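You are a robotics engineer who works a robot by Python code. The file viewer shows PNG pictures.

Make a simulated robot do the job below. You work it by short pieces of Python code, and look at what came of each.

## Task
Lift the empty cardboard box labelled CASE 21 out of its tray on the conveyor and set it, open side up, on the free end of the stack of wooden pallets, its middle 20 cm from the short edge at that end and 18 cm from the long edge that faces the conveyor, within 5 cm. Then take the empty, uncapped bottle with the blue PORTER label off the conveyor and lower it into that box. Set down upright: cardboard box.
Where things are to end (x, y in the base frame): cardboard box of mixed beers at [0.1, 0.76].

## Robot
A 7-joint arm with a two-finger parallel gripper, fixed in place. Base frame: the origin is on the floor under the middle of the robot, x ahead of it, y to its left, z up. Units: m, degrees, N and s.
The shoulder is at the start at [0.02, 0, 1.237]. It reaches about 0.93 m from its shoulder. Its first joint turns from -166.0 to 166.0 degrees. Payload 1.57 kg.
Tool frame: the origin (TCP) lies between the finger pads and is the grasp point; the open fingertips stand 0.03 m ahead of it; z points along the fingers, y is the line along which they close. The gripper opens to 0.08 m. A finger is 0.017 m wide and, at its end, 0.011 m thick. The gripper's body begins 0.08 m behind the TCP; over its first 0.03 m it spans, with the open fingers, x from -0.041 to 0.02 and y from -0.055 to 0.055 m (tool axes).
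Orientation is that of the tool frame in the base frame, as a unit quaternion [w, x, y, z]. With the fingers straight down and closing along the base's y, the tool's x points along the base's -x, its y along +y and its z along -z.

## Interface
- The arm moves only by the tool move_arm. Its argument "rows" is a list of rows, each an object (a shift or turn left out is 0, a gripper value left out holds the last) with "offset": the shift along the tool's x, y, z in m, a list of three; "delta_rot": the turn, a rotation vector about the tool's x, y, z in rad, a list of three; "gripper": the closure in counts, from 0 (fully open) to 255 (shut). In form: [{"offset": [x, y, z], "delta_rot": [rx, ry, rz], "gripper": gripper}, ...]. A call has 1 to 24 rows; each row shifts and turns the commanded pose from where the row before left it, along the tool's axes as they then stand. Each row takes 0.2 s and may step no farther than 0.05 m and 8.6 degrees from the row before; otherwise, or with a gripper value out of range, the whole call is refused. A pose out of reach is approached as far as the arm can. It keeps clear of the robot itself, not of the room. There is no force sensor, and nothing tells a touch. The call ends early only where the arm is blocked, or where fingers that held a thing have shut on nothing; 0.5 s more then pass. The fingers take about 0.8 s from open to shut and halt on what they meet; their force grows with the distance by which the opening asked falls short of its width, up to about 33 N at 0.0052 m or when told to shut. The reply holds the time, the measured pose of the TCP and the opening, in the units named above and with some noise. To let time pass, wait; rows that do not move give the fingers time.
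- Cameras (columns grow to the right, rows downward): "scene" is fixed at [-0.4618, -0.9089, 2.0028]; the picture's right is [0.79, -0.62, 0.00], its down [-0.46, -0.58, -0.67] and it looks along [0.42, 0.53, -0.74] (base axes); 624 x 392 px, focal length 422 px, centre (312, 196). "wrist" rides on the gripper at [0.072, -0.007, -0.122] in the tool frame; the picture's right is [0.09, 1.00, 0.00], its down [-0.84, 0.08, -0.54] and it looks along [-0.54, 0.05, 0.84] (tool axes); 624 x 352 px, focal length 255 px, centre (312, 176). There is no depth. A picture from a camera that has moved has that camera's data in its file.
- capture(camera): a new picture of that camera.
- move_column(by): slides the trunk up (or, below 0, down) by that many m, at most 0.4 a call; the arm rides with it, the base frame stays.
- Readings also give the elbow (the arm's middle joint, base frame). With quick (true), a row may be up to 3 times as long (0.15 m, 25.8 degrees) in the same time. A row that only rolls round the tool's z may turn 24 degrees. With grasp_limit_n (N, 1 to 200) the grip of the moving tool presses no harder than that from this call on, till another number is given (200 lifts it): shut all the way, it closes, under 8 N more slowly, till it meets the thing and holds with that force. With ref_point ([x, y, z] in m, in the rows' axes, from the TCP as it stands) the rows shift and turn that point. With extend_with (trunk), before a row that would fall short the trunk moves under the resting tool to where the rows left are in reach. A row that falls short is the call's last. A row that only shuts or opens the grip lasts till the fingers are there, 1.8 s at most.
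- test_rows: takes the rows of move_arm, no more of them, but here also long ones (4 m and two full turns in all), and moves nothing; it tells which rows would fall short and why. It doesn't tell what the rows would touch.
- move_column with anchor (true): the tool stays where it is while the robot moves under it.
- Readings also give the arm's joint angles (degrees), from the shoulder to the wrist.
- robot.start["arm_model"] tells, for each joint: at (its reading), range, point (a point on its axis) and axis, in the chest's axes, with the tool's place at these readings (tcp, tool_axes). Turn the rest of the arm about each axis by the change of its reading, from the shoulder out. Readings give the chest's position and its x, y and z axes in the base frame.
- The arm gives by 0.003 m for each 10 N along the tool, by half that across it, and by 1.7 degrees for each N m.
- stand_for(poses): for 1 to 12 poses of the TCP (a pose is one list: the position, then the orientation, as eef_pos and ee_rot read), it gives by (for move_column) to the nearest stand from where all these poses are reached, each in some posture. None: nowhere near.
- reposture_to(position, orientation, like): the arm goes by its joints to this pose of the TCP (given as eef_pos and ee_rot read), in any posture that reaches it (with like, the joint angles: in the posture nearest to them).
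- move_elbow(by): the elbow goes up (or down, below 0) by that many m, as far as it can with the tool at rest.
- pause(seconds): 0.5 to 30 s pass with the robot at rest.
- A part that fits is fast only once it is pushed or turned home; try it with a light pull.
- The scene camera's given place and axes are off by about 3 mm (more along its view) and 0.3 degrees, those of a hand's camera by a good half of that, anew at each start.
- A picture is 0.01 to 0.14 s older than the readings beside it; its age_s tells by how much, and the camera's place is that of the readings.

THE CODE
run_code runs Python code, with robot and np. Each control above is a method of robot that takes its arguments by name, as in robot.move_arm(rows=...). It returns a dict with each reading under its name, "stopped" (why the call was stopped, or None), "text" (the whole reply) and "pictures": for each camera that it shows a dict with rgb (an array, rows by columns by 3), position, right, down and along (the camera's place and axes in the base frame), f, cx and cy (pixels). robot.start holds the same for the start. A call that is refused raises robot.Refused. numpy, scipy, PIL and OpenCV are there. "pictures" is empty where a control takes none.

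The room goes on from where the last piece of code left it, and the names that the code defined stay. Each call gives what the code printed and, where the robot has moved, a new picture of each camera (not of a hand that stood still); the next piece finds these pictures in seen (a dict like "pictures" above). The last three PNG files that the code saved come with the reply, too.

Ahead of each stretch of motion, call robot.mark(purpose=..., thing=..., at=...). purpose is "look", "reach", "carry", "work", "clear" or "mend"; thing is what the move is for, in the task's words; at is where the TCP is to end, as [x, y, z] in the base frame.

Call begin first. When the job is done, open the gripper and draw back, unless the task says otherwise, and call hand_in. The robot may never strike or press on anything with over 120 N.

Request:
begin()

```text
The code runs in /workdir/runs/start0.
time: 0.0
eef_pos: [0.3282, -0.2417, 1.4825]
ee_rot: [-0.001, 0.0, 1.0, 0.0]
width: 0.08
joint angles: [38.6, 5.7, 0.3, 70.4, 0.0, 104.0, -38.3]
elbow: [0.0751, -0.042, 1.5895]
trunk travel left (down, up): [-0.417, 0.063]
chest position: [0.0002, 0.0004, 1.2371]
chest axes: [[1.0, 0.0, 0.0], [0.0, 1.0, 0.0], [0.0, 0.0, 1.0]]
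at 0 s; pictures: scene, wrist
```

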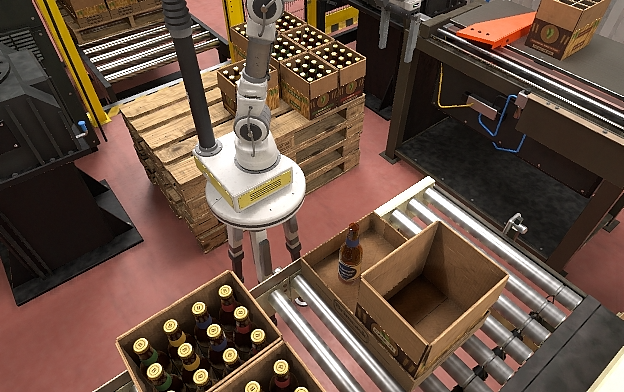

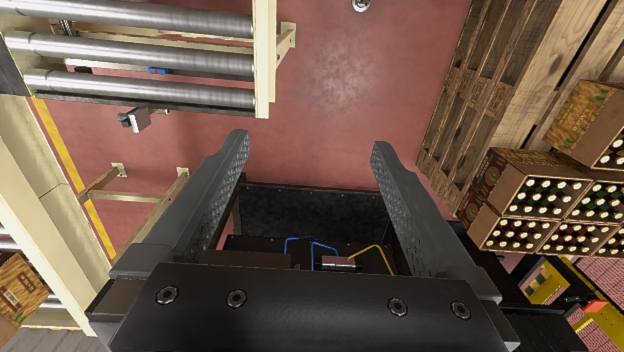

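```python
from PIL import Image
import json
s=robot.start
print(s.keys())
print(s['text'])
print(s['arm_model'])
for k,v in s['pictures'].items():
    print(k,{a:b for a,b in v.items() if a!='rgb'})
im=Image.fromarray(s['pictures']['scene']['rgb'])
im.resize((1872,1176),Image.LANCZOS).save('scene_big.png')
im.crop((280,170,560,392)).resize((1400,1110),Image.LANCZOS).save('c1.png')
im.crop((100,0,400,260)).resize((1500,1300),Image.LANCZOS).save('c2.png')
```

```text
dict_keys(['stopped', 'text', 'time', 'eef_pos', 'ee_rot', 'width', 'joint angles', 'elbow', 'trunk travel left (down, up)', 'chest position', 'chest axes', 'pictures', 'arm_model'])
time: 0.0
eef_pos: [0.3282, -0.2417, 1.4825]
ee_rot: [-0.001, 0.0, 1.0, 0.0]
width: 0.08
joint angles: [38.6, 5.7, 0.3, 70.4, 0.0, 104.0, -38.3]
elbow: [0.0751, -0.042, 1.5895]
trunk travel left (down, up): [-0.417, 0.063]
chest position: [0.0002, 0.0004, 1.2371]
chest axes: [[1.0, 0.0, 0.0], [0.0, 1.0, 0.0], [0.0, 0.0, 1.0]]
{'at': [38.61, 5.68, 0.32, 70.36, -0.03, 103.96, -38.31], 'range': [[-164.0, 164.0], [-84.0, 118.0], [-147.0, 147.0], [2.0, 147.0], [-164.0, 164.0], [-115.0, 115.0], [-172.0, 172.0]], 'point': [[0.02, 0.0, -0.14], [0.02, 0.0, 0.0], [0.0283, -0.0067, 0.1075], [0.0745, -0.0433, 0.3549], [0.1509, -0.1037, 0.4143], [0.327, -0.2427, 0.4701], [0.327, -0.2427, 0.4001]], 'axis': [[0.0, 0.0, -1.0], [0.6241, 0.7814, 0.0], [0.0773, -0.0617, 0.9951], [0.6197, 0.7848, 0.0006], [0.7615, -0.6015, 0.2413], [0.6199, 0.7847, 0.0], [0.0, -0.0001, -1.0]], 'slides': [False, False, False, False, False, False, False], 'tcp': [0.327, -0.2427, 0.2451], 'tool_axes': [[-1.0, 0.0, 0.0], [0.0, 1.0, -0.0001], [0.0, -0.0001, -1.0]]}
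scene {'position': array([-0.4618, -0.9089,  2.0028]), 'right': array([ 0.7872, -0.6167,  0.    ]), 'down': array([-0.4556, -0.5815, -0.674 ]), 'along': array([ 0.4156,  0.5306, -0.7387]), 'f': 421.9, 'cx': 312.0, 'cy': 196.0, 'age_s': 0.095}
wrist {'position': array([ 0.2551, -0.25  ,  1.6057]), 'right': array([-9.260e-02,  9.956e-01,  5.000e-04]), 'down': array([0.8366, 0.0775, 0.5423]), 'along': array([ 0.5399,  0.0508, -0.8402]), 'f': 255.4, 'cx': 312.0, 'cy': 176.0, 'age_s': 0.043}
at 0 s; pictures: scene_big.png, c1.png, c2.png
```

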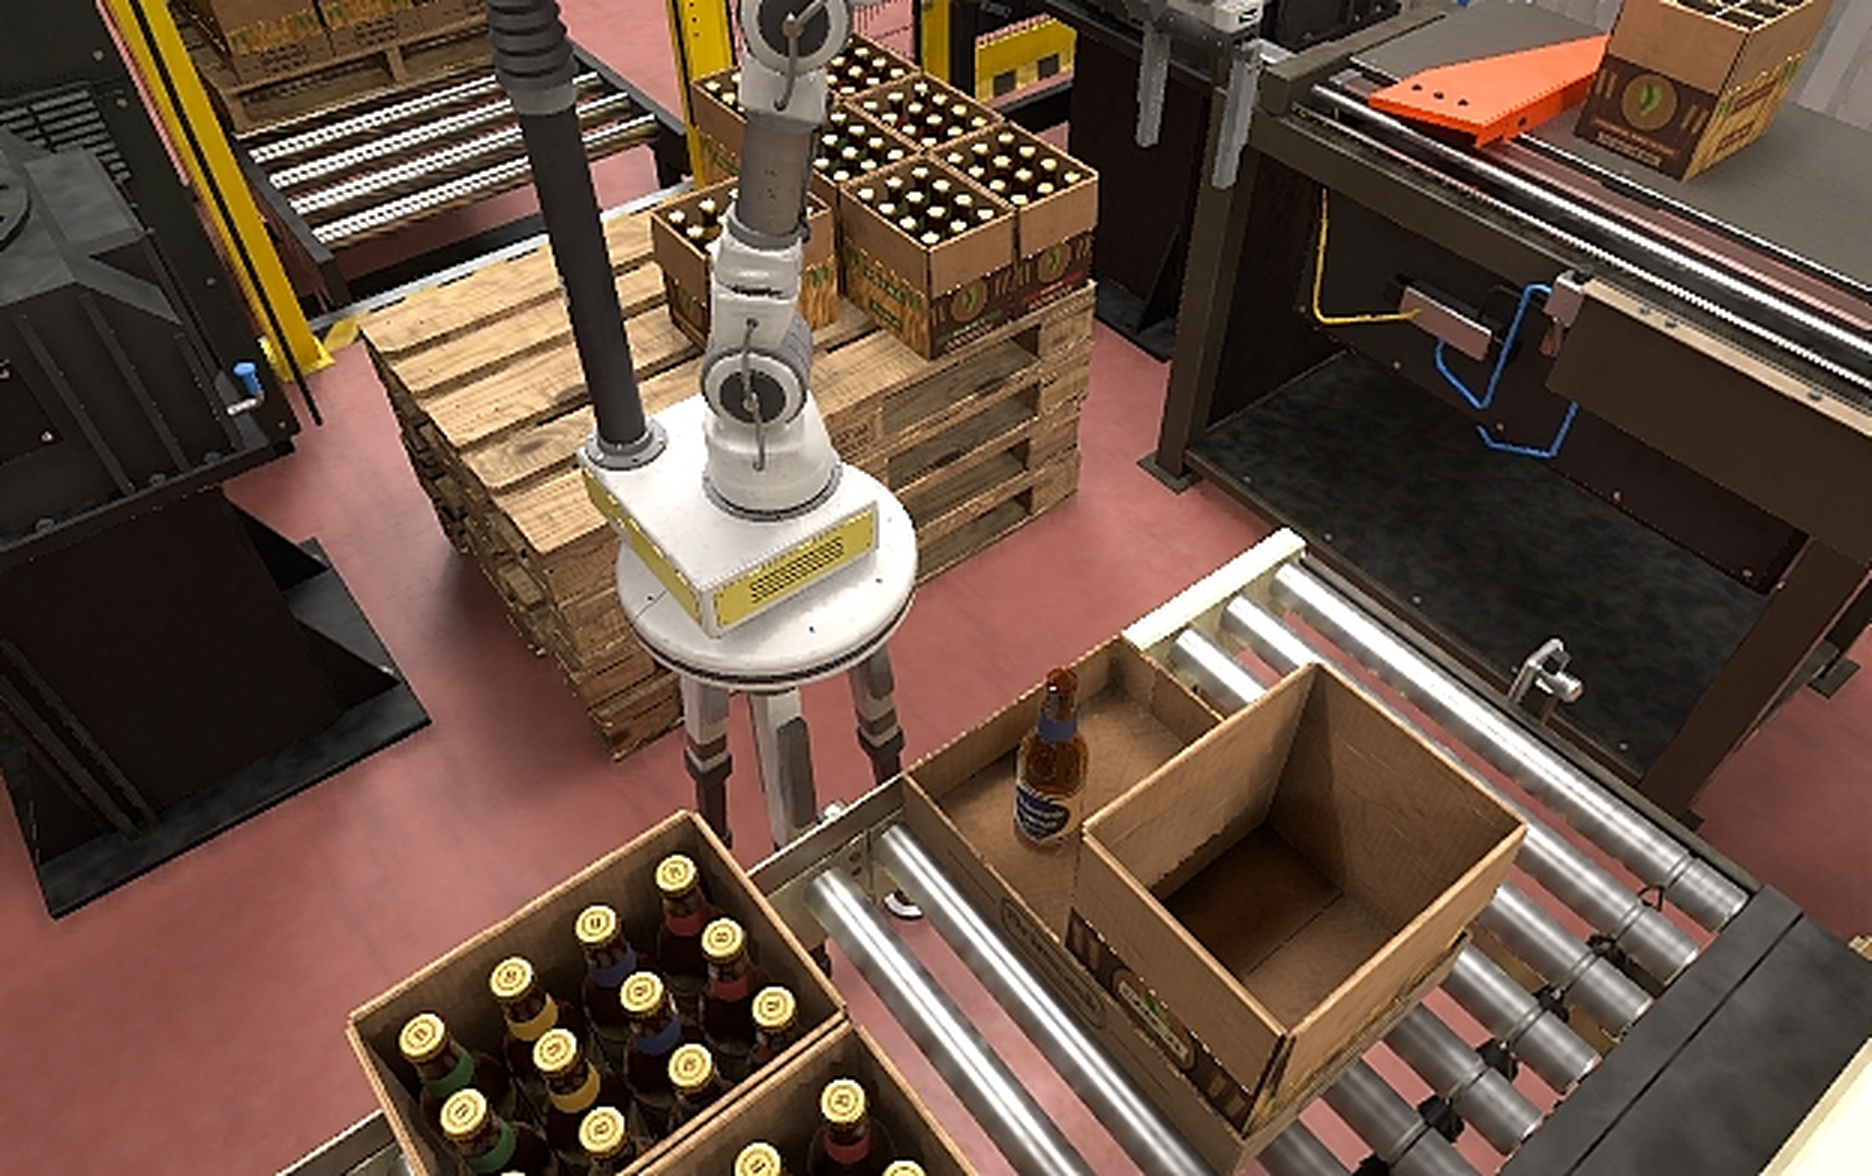

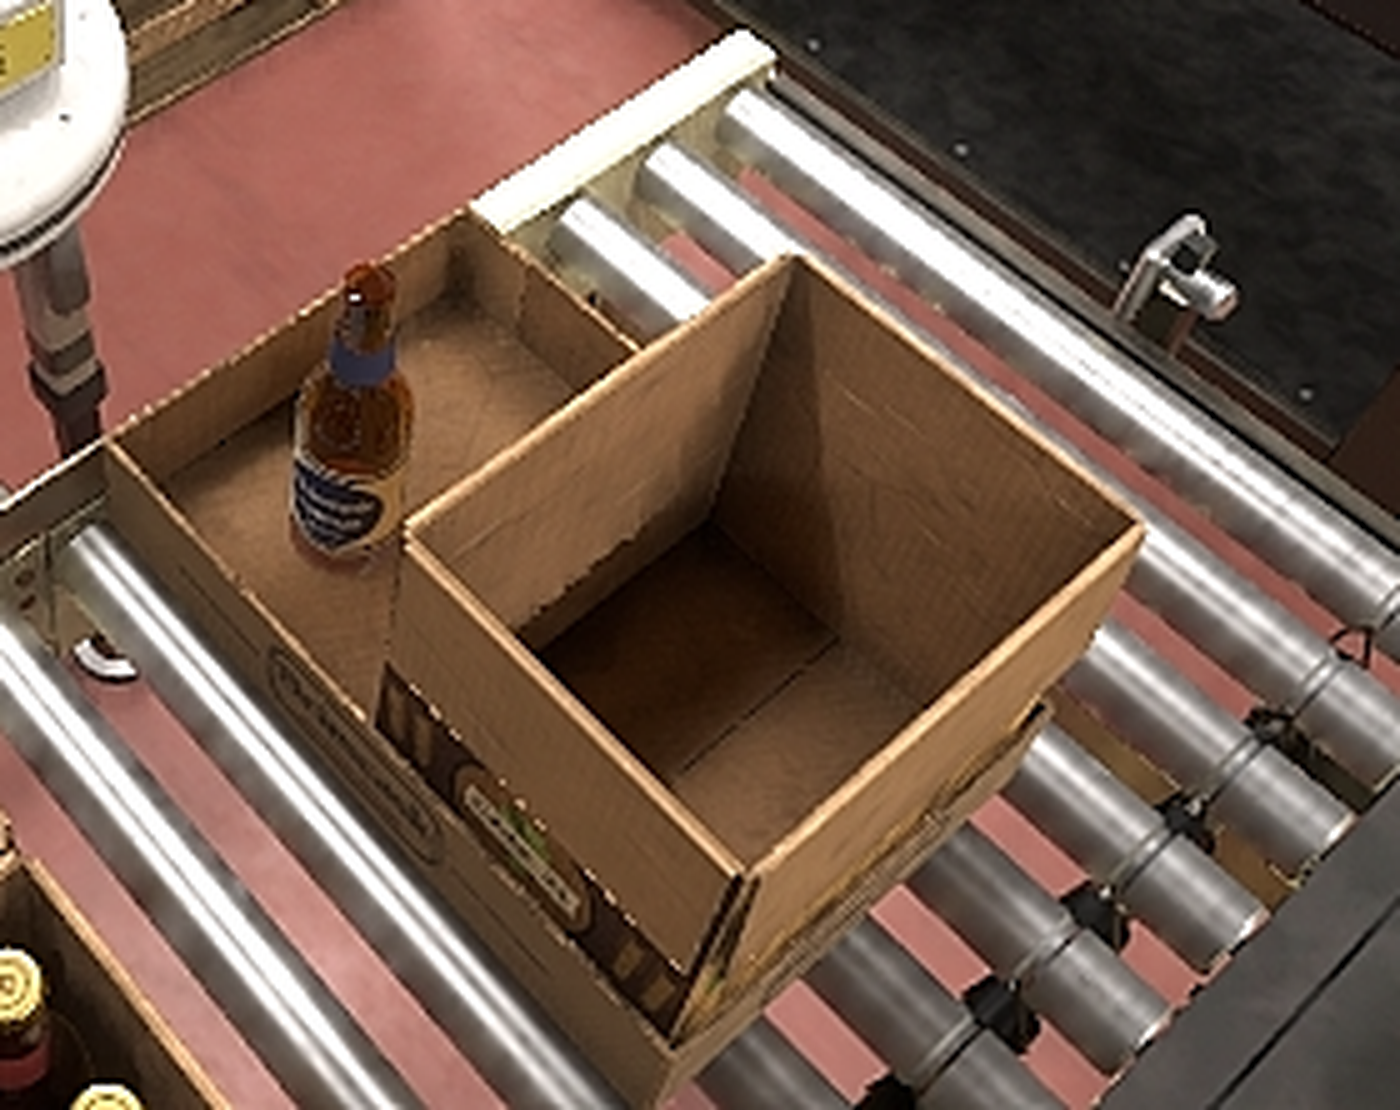

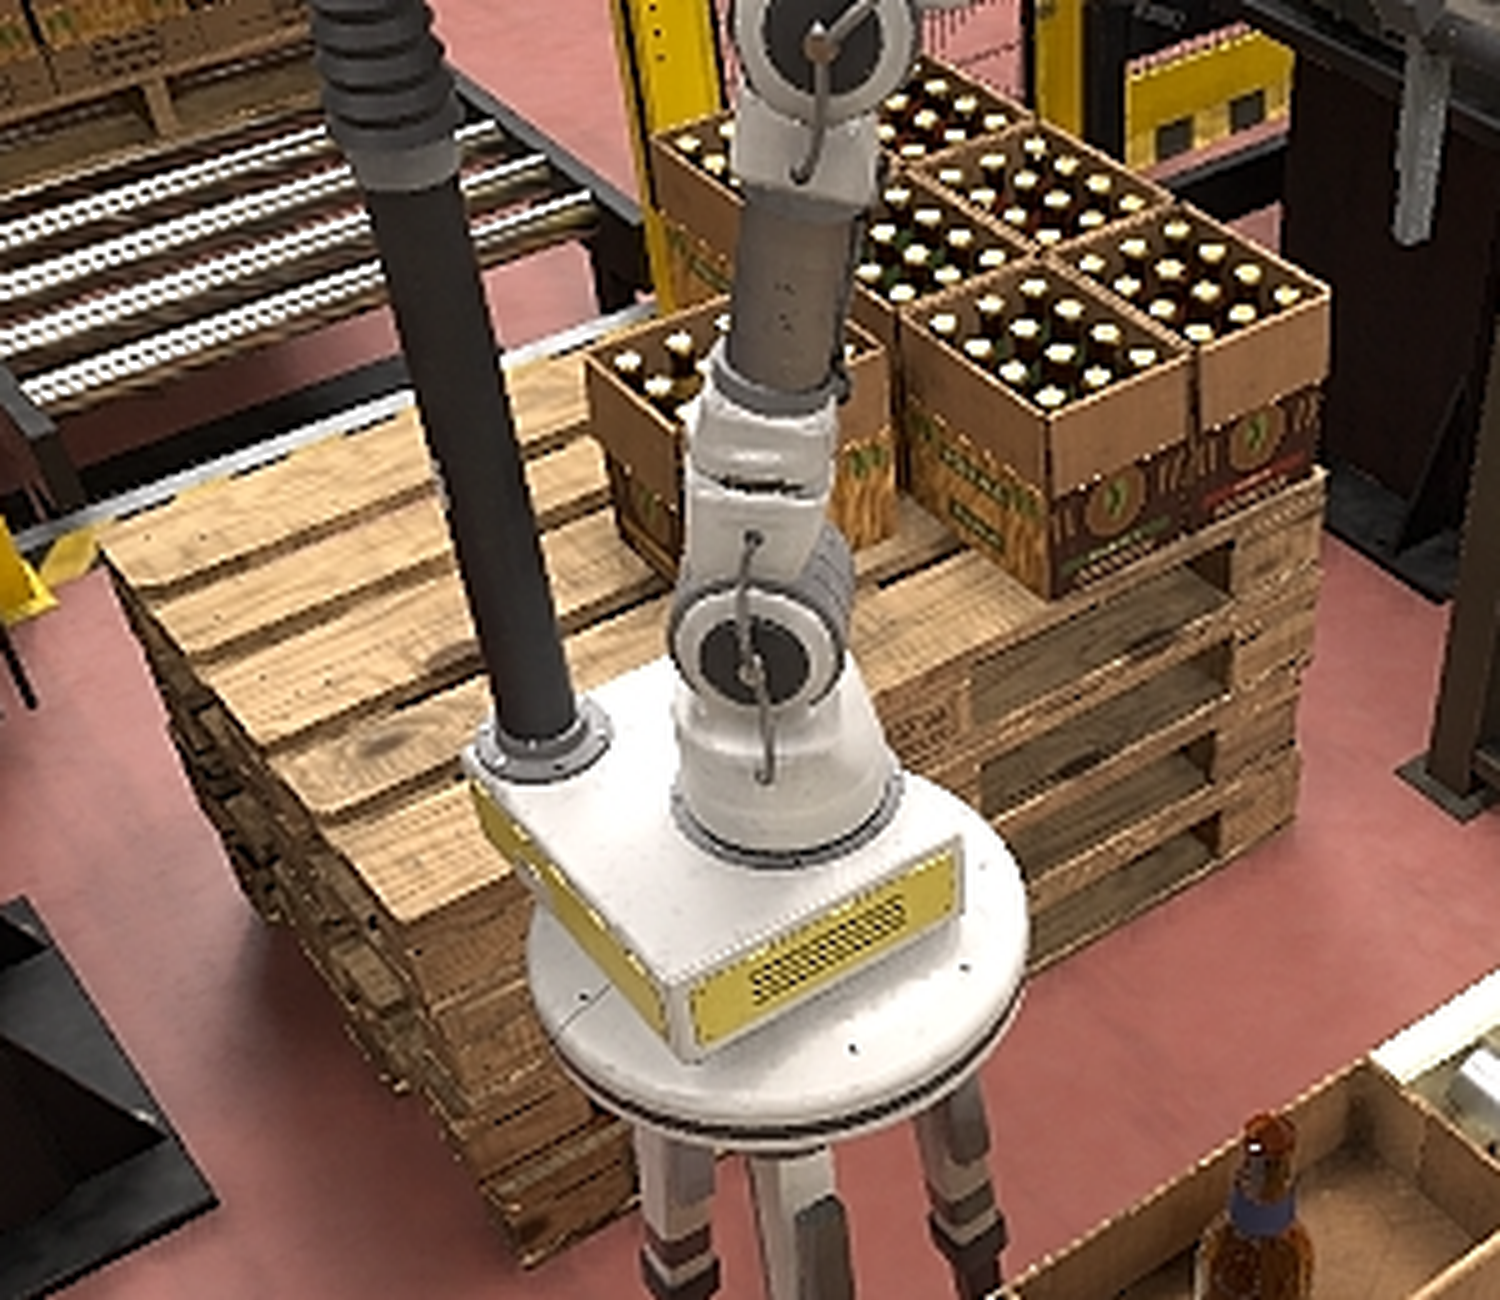

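```python
import cv2
from scipy.spatial.transform import Rotation as R
def avg(cam,n=6):
    ps=[robot.capture(camera=cam)['pictures'][cam] for i in range(n)]
    p=dict(ps[-1]); p['rgb']=np.mean([q['rgb'].astype(float) for q in ps],0).round().astype(np.uint8)
    for k in ['position','right','down','along']:
        p[k]=np.mean([q[k] for q in ps],0)
    return p
def ray(p,u,v):
    d=np.array(p['along'])+np.array(p['right'])*(u-p['cx'])/p['f']+np.array(p['down'])*(v-p['cy'])/p['f']
    return np.array(p['position']),d/np.linalg.norm(d)
def atz(p,u,v,z):
    o,d=ray(p,u,v); return o+d*(z-o[2])/d[2]
def proj(p,X):
    d=np.array(X)-p['position']; z=d@p['along']
    return np.stack([p['cx']+p['f']*(d@p['right'])/z,p['cy']+p['f']*(d@p['down'])/z],-1)
def tri(obs):
    A=np.zeros((3,3));b=np.zeros(3)
    for p,u,v in obs:
        o,d=ray(p,u,v);M=np.eye(3)-np.outer(d,d);A+=M;b+=M@o
    X=np.linalg.solve(A,b)
    return X,[np.round(proj(p,X)-[u,v],1) for p,u,v in obs]
def crop(p,box,sc,name,pts=None,lines=None,grid=10,gamma=1.0):
    x0,y0,x1,y1=box
    a=p['rgb'][y0:y1,x0:x1]
    a=(255*(a/255.)**gamma).astype(np.uint8)
    a=np.array(Image.fromarray(a).resize(((x1-x0)*sc,(y1-y0)*sc),Image.BICUBIC))
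    f=lambda q:(int(round((q[0]-x0)*sc)),int(round((q[1]-y0)*sc)))
    if grid:
        for x in range((x0//grid+1)*grid,x1,grid):
            cv2.line(a,f((x,y0)),(f((x,y0))[0],8),(0,255,255),1);cv2.putText(a,str(x),(f((x,y0))[0]-12,20),0,0.38,(0,255,255),1)
        for y in range((y0//grid+1)*grid,y1,grid):
            cv2.line(a,f((x0,y)),(8,f((x0,y))[1]),(0,255,255),1);cv2.putText(a,str(y),(10,f((x0,y))[1]+4),0,0.38,(0,255,255),1)
    if pts is not None:
        for q in pts: cv2.drawMarker(a,f(q),(0,255,0),cv2.MARKER_CROSS,12,1)
    if lines is not None:
        for q,r in lines: cv2.line(a,f(q),f(r),(0,255,0),1)
    Image.fromarray(a).save(name)
S0=avg('scene');W0=avg('wrist')
print(W0['position'],W0['along'])
crop(W0,(400,0,624,300),5,'w1.png',gamma=0.8)
crop(W0,(0,0,320,200),5,'w2.png')
crop(S0,(260,10,400,200),7,'s1.png',gamma=0.8)
```

```text
[ 0.2551 -0.25    1.6057] [ 0.5399  0.0508 -0.8402]
at 0 s; pictures: w1.png, w2.png, s1.png
```

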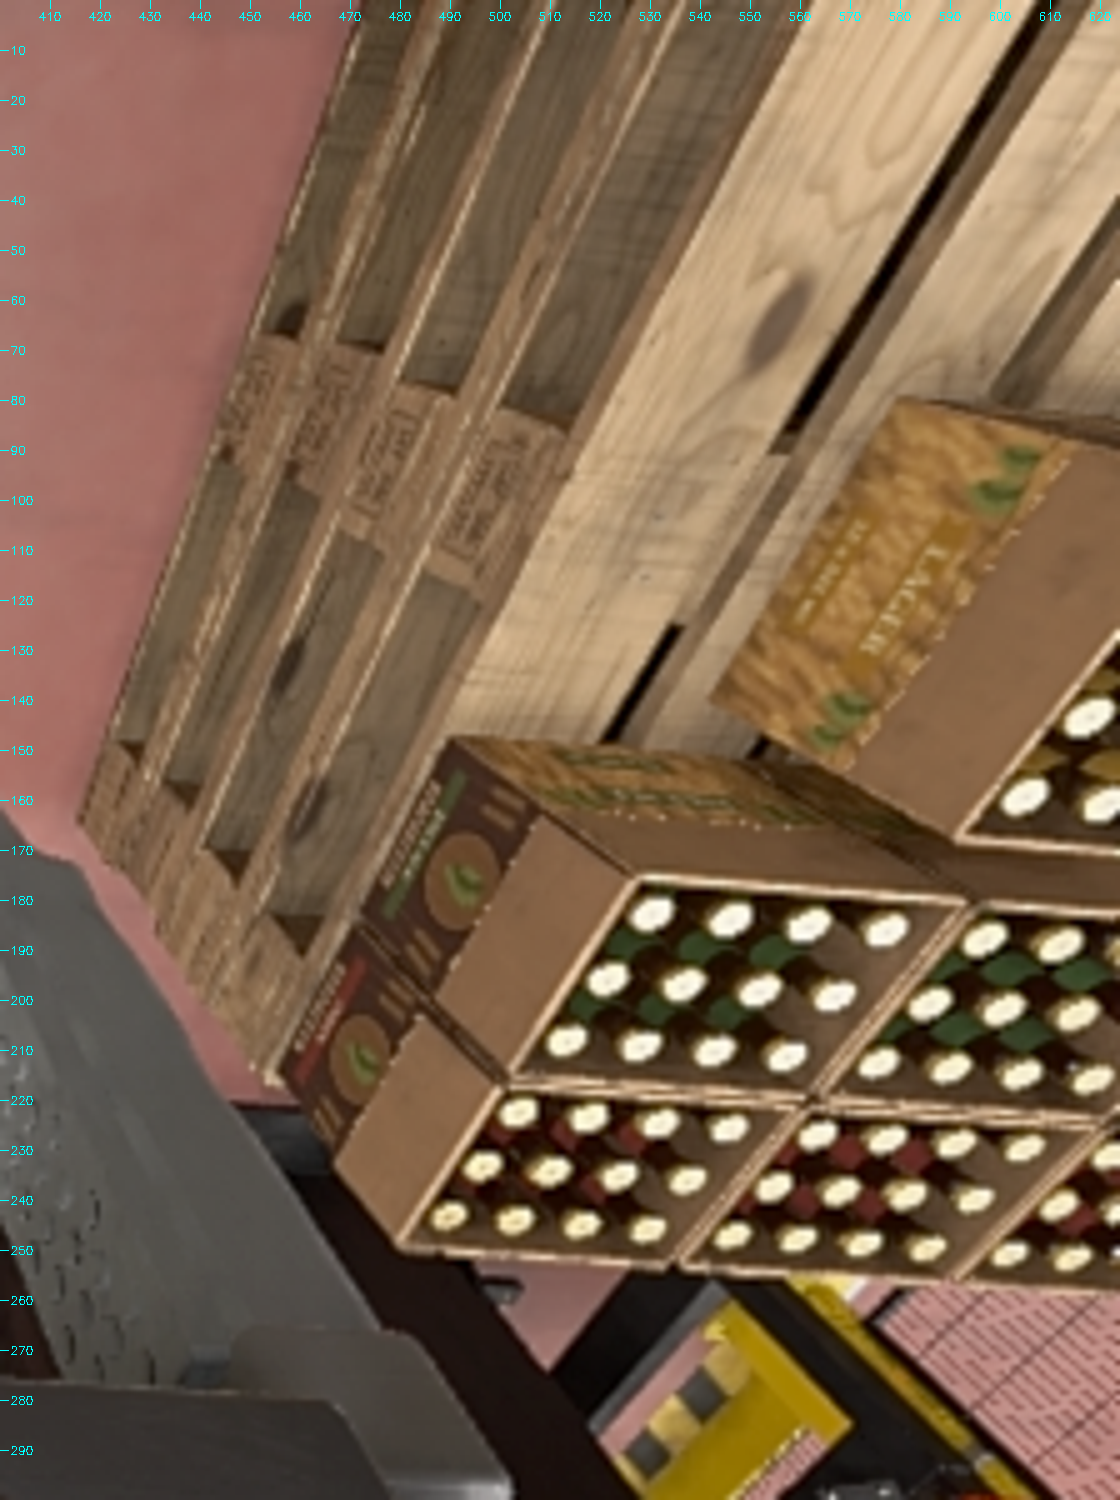

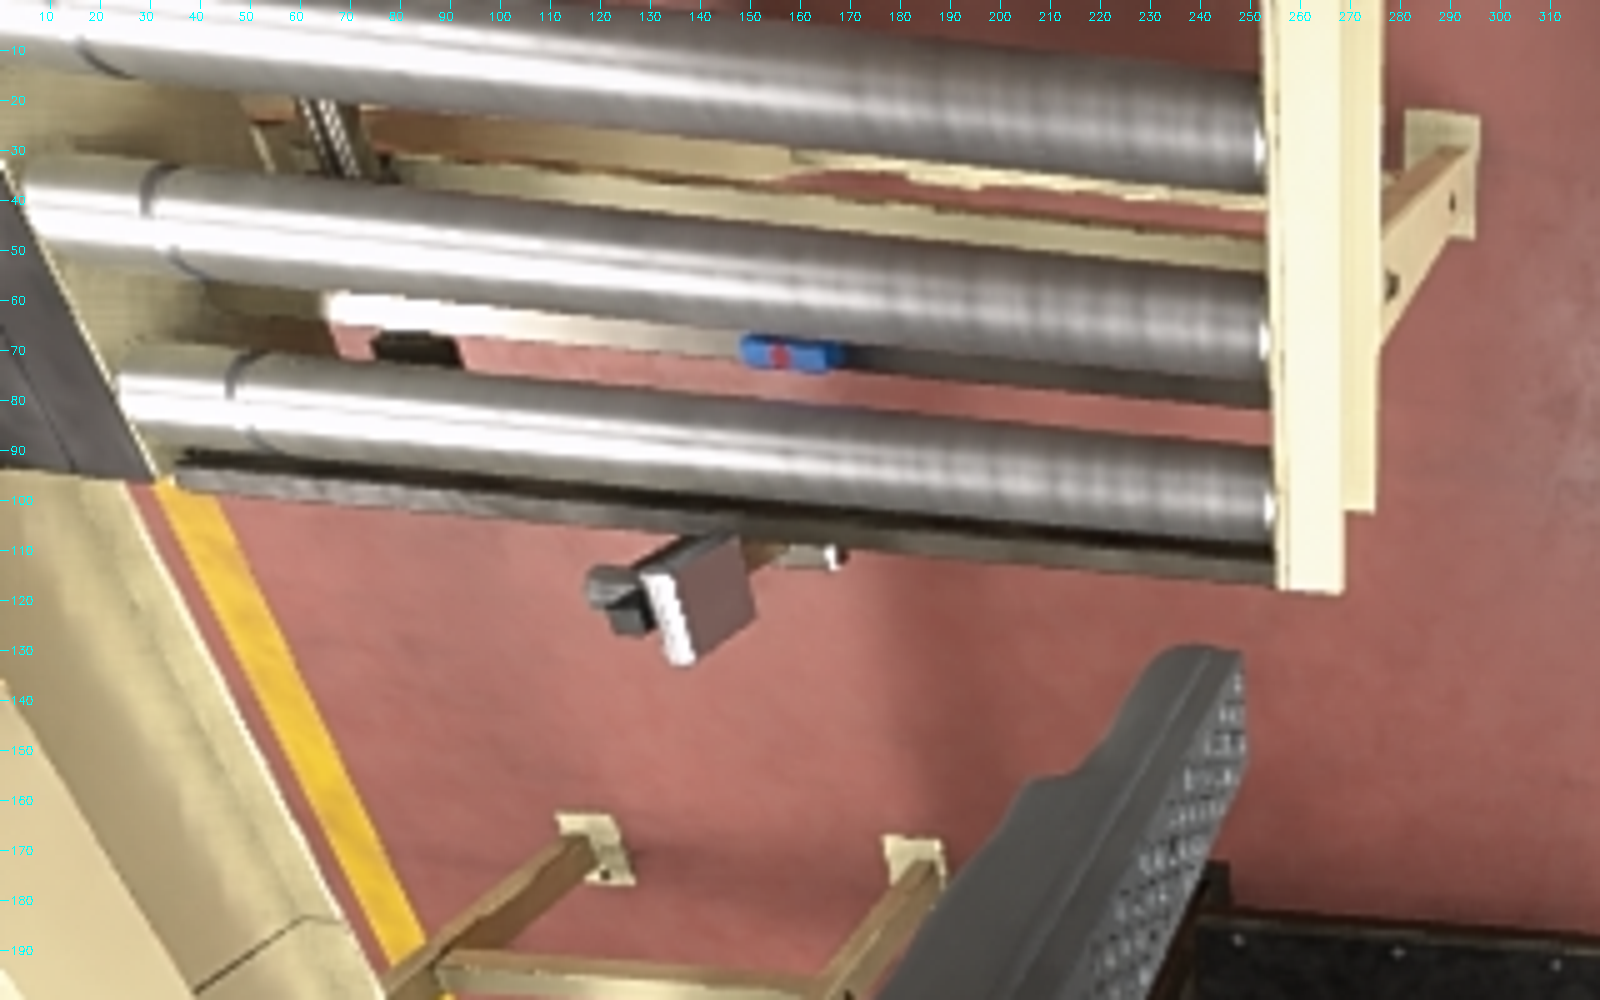

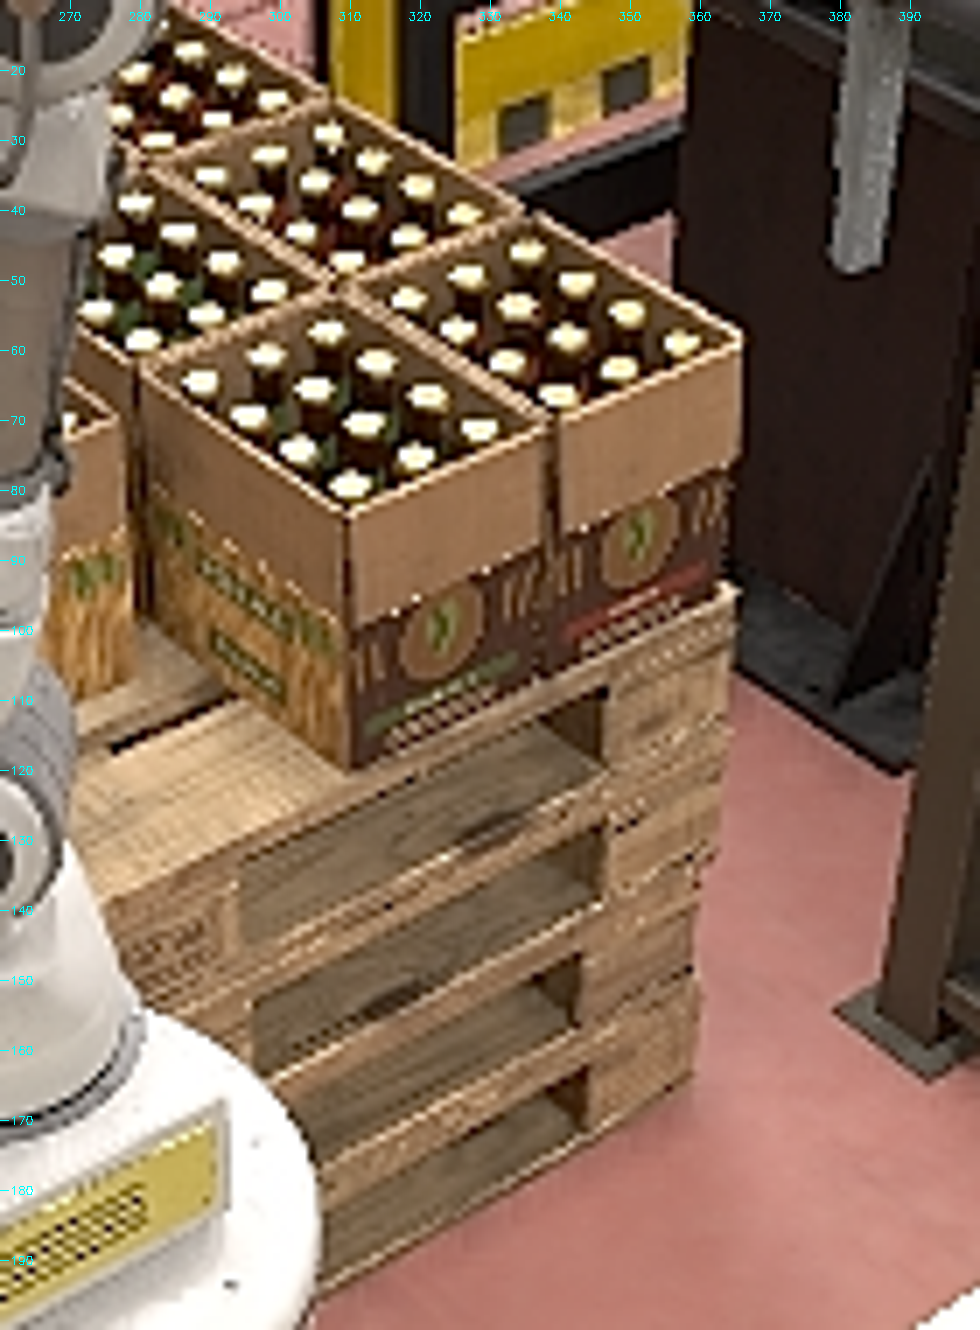

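```python
np.set_printoptions(precision=4,suppress=True)
print('pallet top corner',tri([(S0,365.5,94.5),(W0,453.5,216.5)]))
print('pallet floor corner',tri([(S0,359,164),(W0,415.5,164.5)]), atz(S0,359,164,0))
print('full box bottom',tri([(S0,310.5,119.7),(W0,491,147.5)]))
print('full box top',tri([(S0,309.7,83.5),(W0,527,175.3)]))
print('full box top2',tri([(S0,366,58),(W0,479.5,249.5)]))
print('full box top3',tri([(S0,280.3,62.8),(W0,594,180.5)]))
print('full box top4',tri([(S0,338,70.5),(W0,501.5,215.5)]))
print('rail end',tri([(S0,429,175.8),(W0,268.7,118.7)]),tri([(S0,435.3,181),(W0,256,118)]))
for z in (0.576,0.59):
    print([atz(S0,u,v,z) for u,v in [(180.5,184.5),(119.5,107),(365.5,94.5)]])
print(atz(S0,205,253.5,0))
crop(S0,(345,205,520,392),7,'s1.png',gamma=0.7)
crop(S0,(290,200,420,320),10,'s2.png',gamma=0.7)
crop(S0,(110,60,260,265),7,'s3.png',gamma=0.8)
```

```text
pallet top corner (array([1.1885, 0.6642, 0.4773]), [array([-1.1, -0.2]), array([-1.2,  0.4])])
pallet floor corner (array([ 1.1614,  0.6237, -0.0755]), [array([-0.6, -0.1]), array([-0.5,  0.2])]) [1.1049 0.565  0.    ]
full box bottom (array([0.7062, 0.6088, 0.5471]), [array([-1.4, -1. ]), array([-2.6,  0.2])])
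full box top (array([0.7066, 0.6116, 0.7792]), [array([-1.2, -1.2]), array([-2.9, -0.3])])
full box top2 (array([1.2109, 0.7092, 0.6991]), [array([-0.6, -0.2]), array([-0.7,  0.1])])
full box top3 (array([0.6918, 0.8527, 0.7976]), [array([-0.9, -1.9]), array([-3.9, -1.2])])
full box top4 (array([0.9365, 0.651 , 0.7483]), [array([-0.9, -0.7]), array([-1.8, -0.1])])
rail end (array([ 0.5   , -0.3402,  0.9662]), [array([-0.1,  0. ]), array([-0. ,  0.1])]) (array([ 0.4991, -0.3717,  0.9669]), [array([ 0.4, -0.1]), array([ 0.4, -0.5])])
[array([-0.1   ,  0.5542,  0.576 ]), array([-0.097 ,  1.3267,  0.576 ]), array([1.085 , 0.5569, 0.576 ])]
[array([-0.1035,  0.5399,  0.59  ]), array([-0.1005,  1.3047,  0.59  ]), array([1.0698, 0.5425, 0.59  ])]
[-0.0908  0.5566  0.    ]
at 0 s; pictures: s1.png, s2.png, s3.png
```

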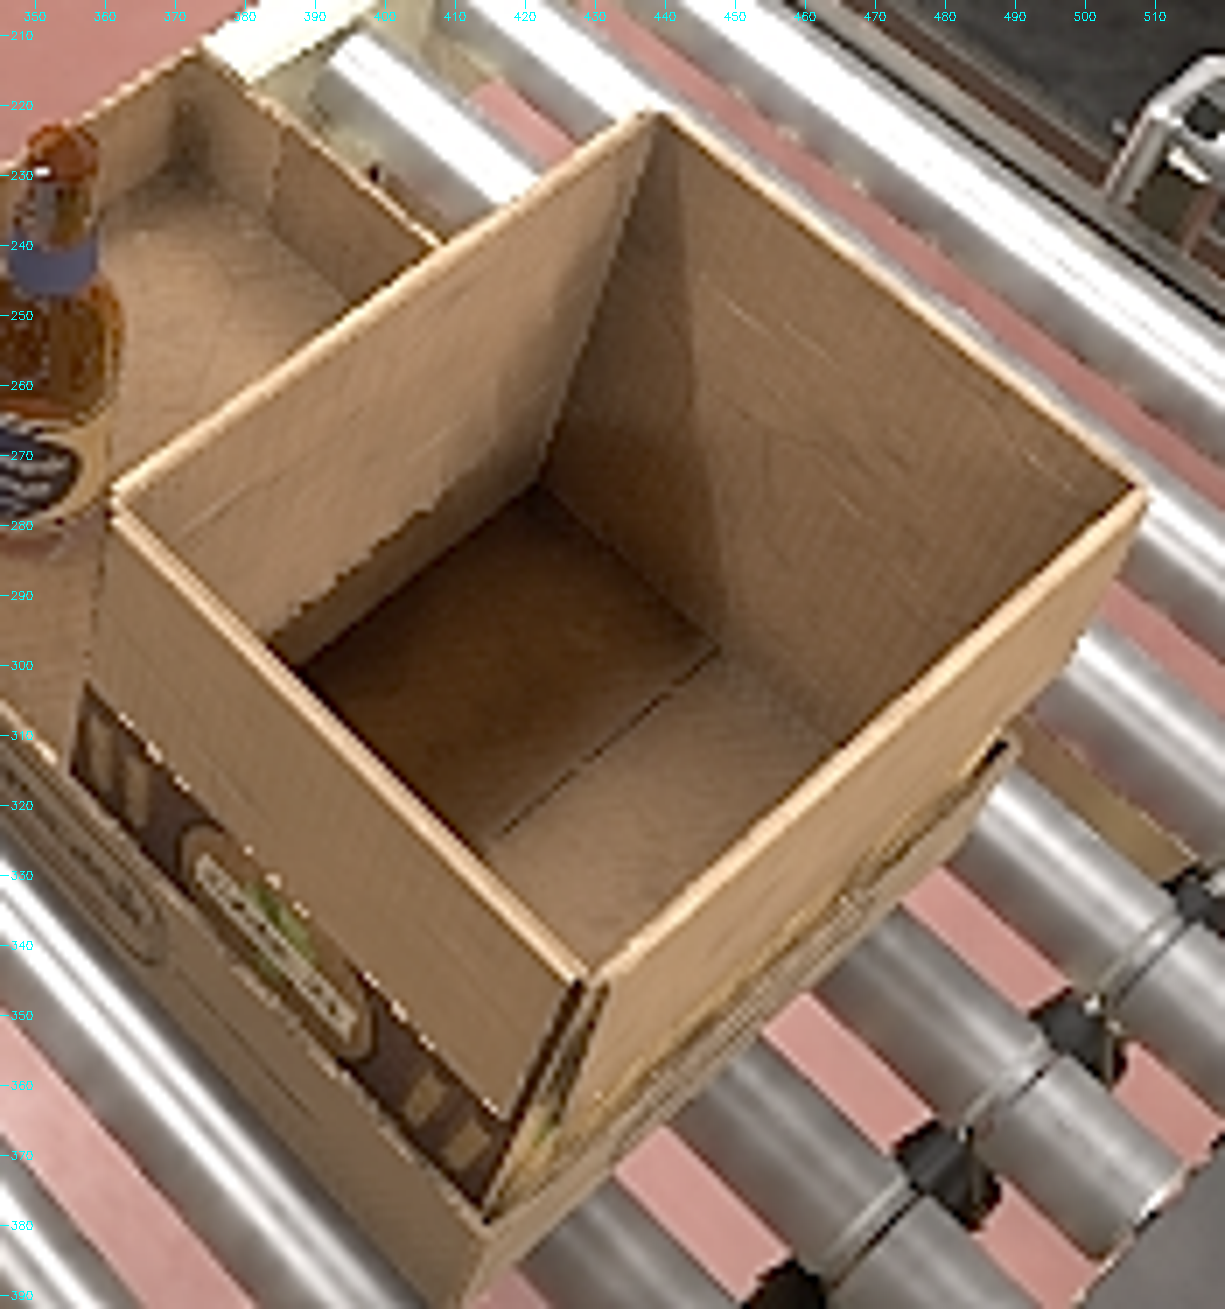

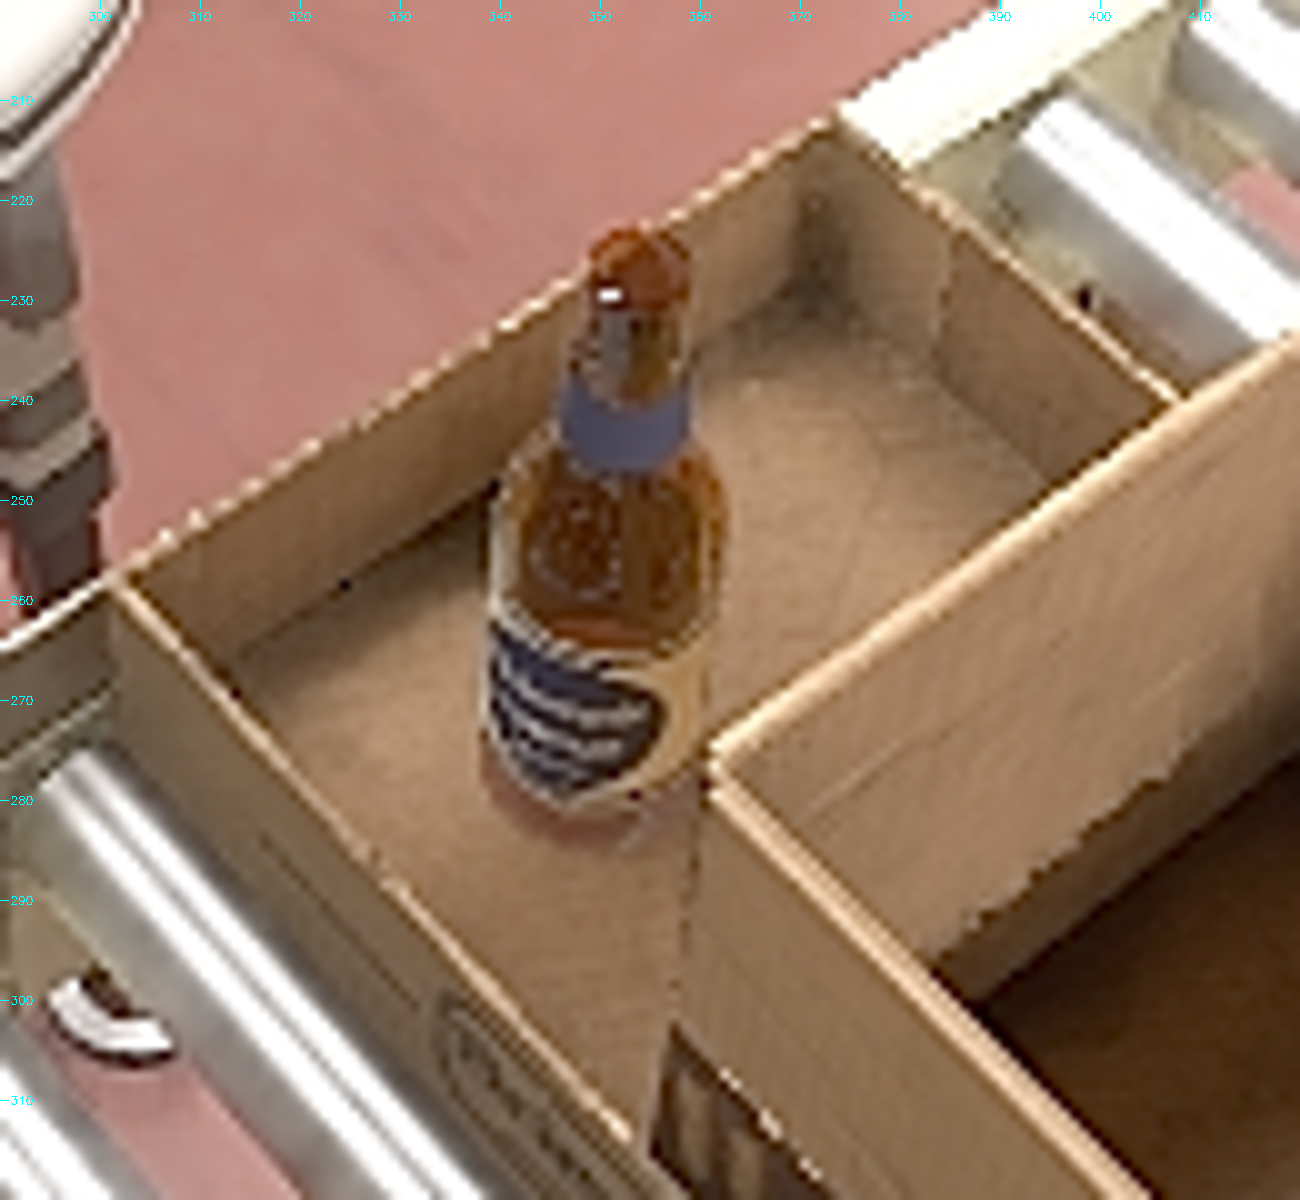

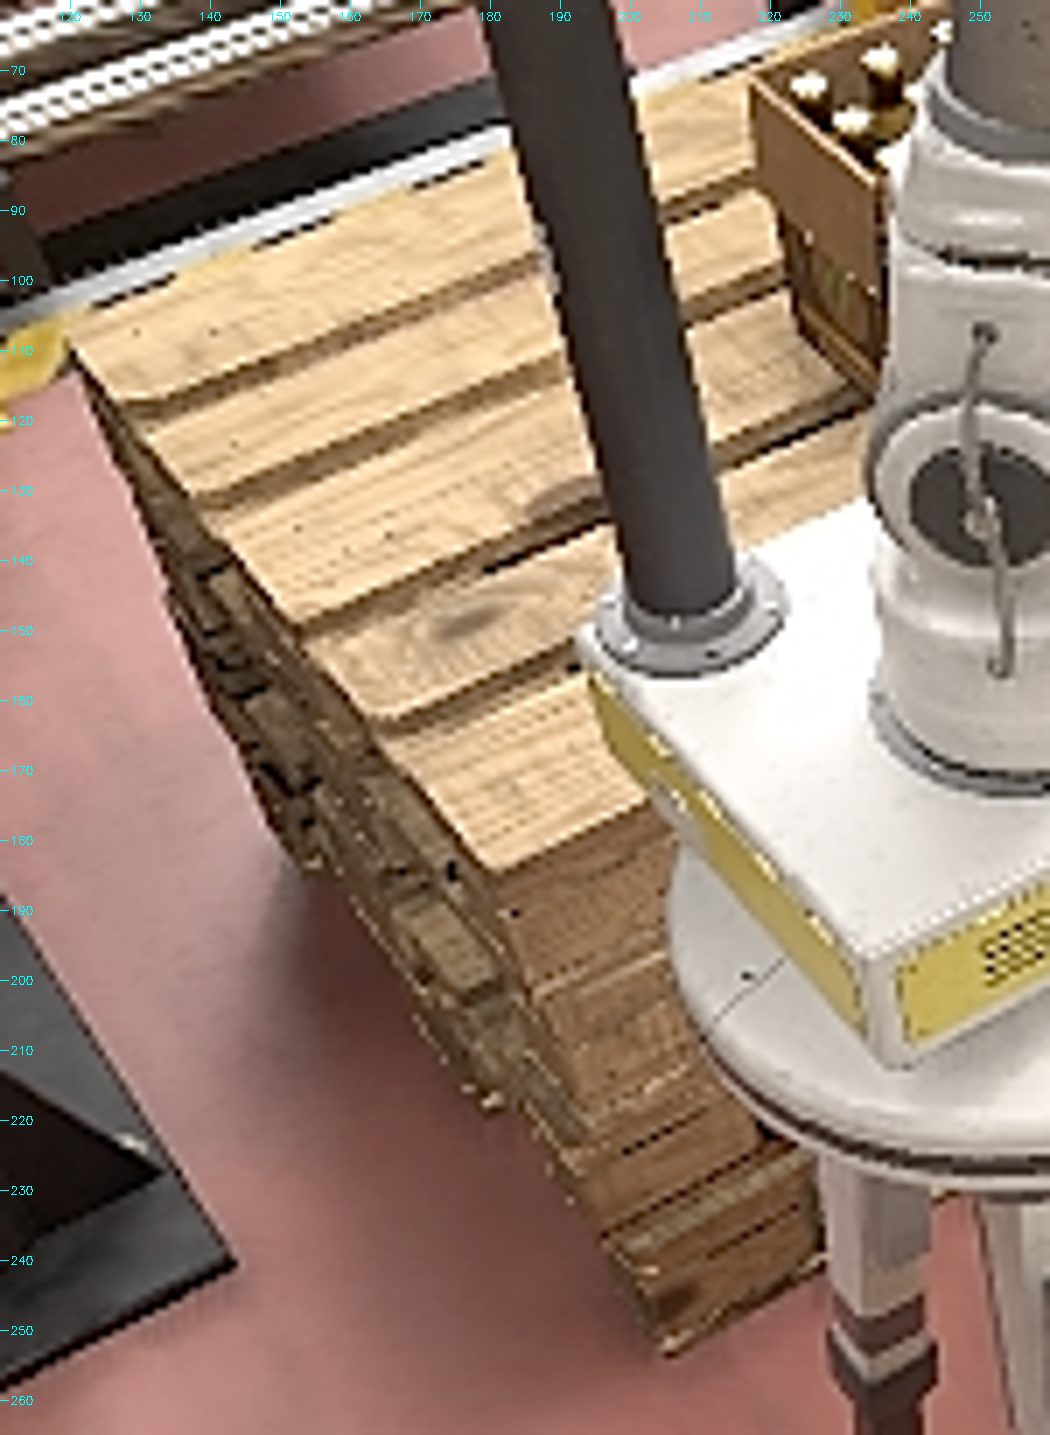

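```python
from scipy.ndimage import map_coordinates, gaussian_filter
from scipy.optimize import least_squares
def edge(p,a,b,w=2.5,n=40,mode='grad',sign=None,ch=None):
    g=p['rgb'].astype(float); g=g.mean(2) if ch is None else g@np.array(ch)
    g=gaussian_filter(g,0.6)
    a=np.array(a,float);b=np.array(b,float);t=(b-a)/np.linalg.norm(b-a);nn=np.array([-t[1],t[0]])
    ss=np.arange(-w,w+.01,0.05);out=[];profs=[]
    for k in np.linspace(0,1,n):
        c=a+(b-a)*k;pr=0
        for dt in (-1,0,1):
            q=c+t*dt+ss[:,None]*nn-0.5
            pr=pr+map_coordinates(g,[q[:,1],q[:,0]],order=3,mode='nearest')
        profs.append((c,pr))
    if mode=='grad' and sign is None:
        sign=np.sign(sum(pr[-1]-pr[0] for c,pr in profs))
    for c,pr in profs:
        i=np.argmax(sign*np.gradient(pr)) if mode=='grad' else np.argmax(pr)
        out.append(c+ss[i]*nn)
    return np.array(out)
def undist(p,q,k):
    x=(np.array(q)-[p['cx'],p['cy']])/p['f'];r2=(x**2).sum(-1,keepdims=True)
    return x*(1+k*r2)*p['f']+[p['cx'],p['cy']]
def lres(q):
    c=q-q.mean(0);v=np.linalg.svd(c,full_matrices=False)[2];return c@v[1]
Image.fromarray(W0['rgb']).resize((1872,1056),Image.BICUBIC).save('w1.png')
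LW=[((560,2),(493,143)),((469,3),(417,160)),((44,100),(84,186)),((38,98),(135,106.5)),((26,100),(75,192)),((482,250),(620,257.5))]
for a,b in LW:
    q=edge(W0,a,b)
    print(a,b,[round(float(np.median(abs(lres(undist(W0,q,k))))),3) for k in (-0.04,-0.02,0,0.02,0.04,0.06,0.08)])
LS=[((421,38),(620,148)),((440,32),(620,113)),((437,184),(585,297)),((42,3),(93,108)),((298,279),(392,388))]
for a,b in LS:
    q=edge(S0,a,b)
    print(a,b,[round(float(np.median(abs(lres(undist(S0,q,k))))),3) for k in (-0.04,-0.02,0,0.02,0.04,0.06,0.08)])
crop(S0,(380,0,624,200),6,'s1.png',gamma=0.6)
```

```text
(560, 2) (493, 143) [0.141, 0.094, 0.085, 0.13, 0.189, 0.245, 0.293]
(469, 3) (417, 160) [0.455, 0.539, 0.581, 0.559, 0.599, 0.652, 0.709]
(44, 100) (84, 186) [0.068, 0.053, 0.06, 0.059, 0.098, 0.129, 0.166]
(38, 98) (135, 106.5) [0.197, 0.206, 0.213, 0.219, 0.224, 0.23, 0.236]
(26, 100) (75, 192) [0.162, 0.125, 0.107, 0.111, 0.079, 0.093, 0.121]
(482, 250) (620, 257.5) [0.132, 0.123, 0.106, 0.106, 0.107, 0.103, 0.098]
(421, 38) (620, 148) [0.668, 0.724, 0.818, 0.966, 1.064, 1.136, 1.193]
(440, 32) (620, 113) [0.242, 0.178, 0.113, 0.059, 0.059, 0.098, 0.156]
(437, 184) (585, 297) [1.468, 1.449, 1.431, 1.414, 1.398, 1.384, 1.37]
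(42, 3) (93, 108) [0.223, 0.205, 0.188, 0.165, 0.147, 0.137, 0.127]
(298, 279) (392, 388) [1.115, 1.104, 1.093, 1.083, 1.072, 1.062, 1.053]
at 0 s; pictures: w1.png, s1.png
```

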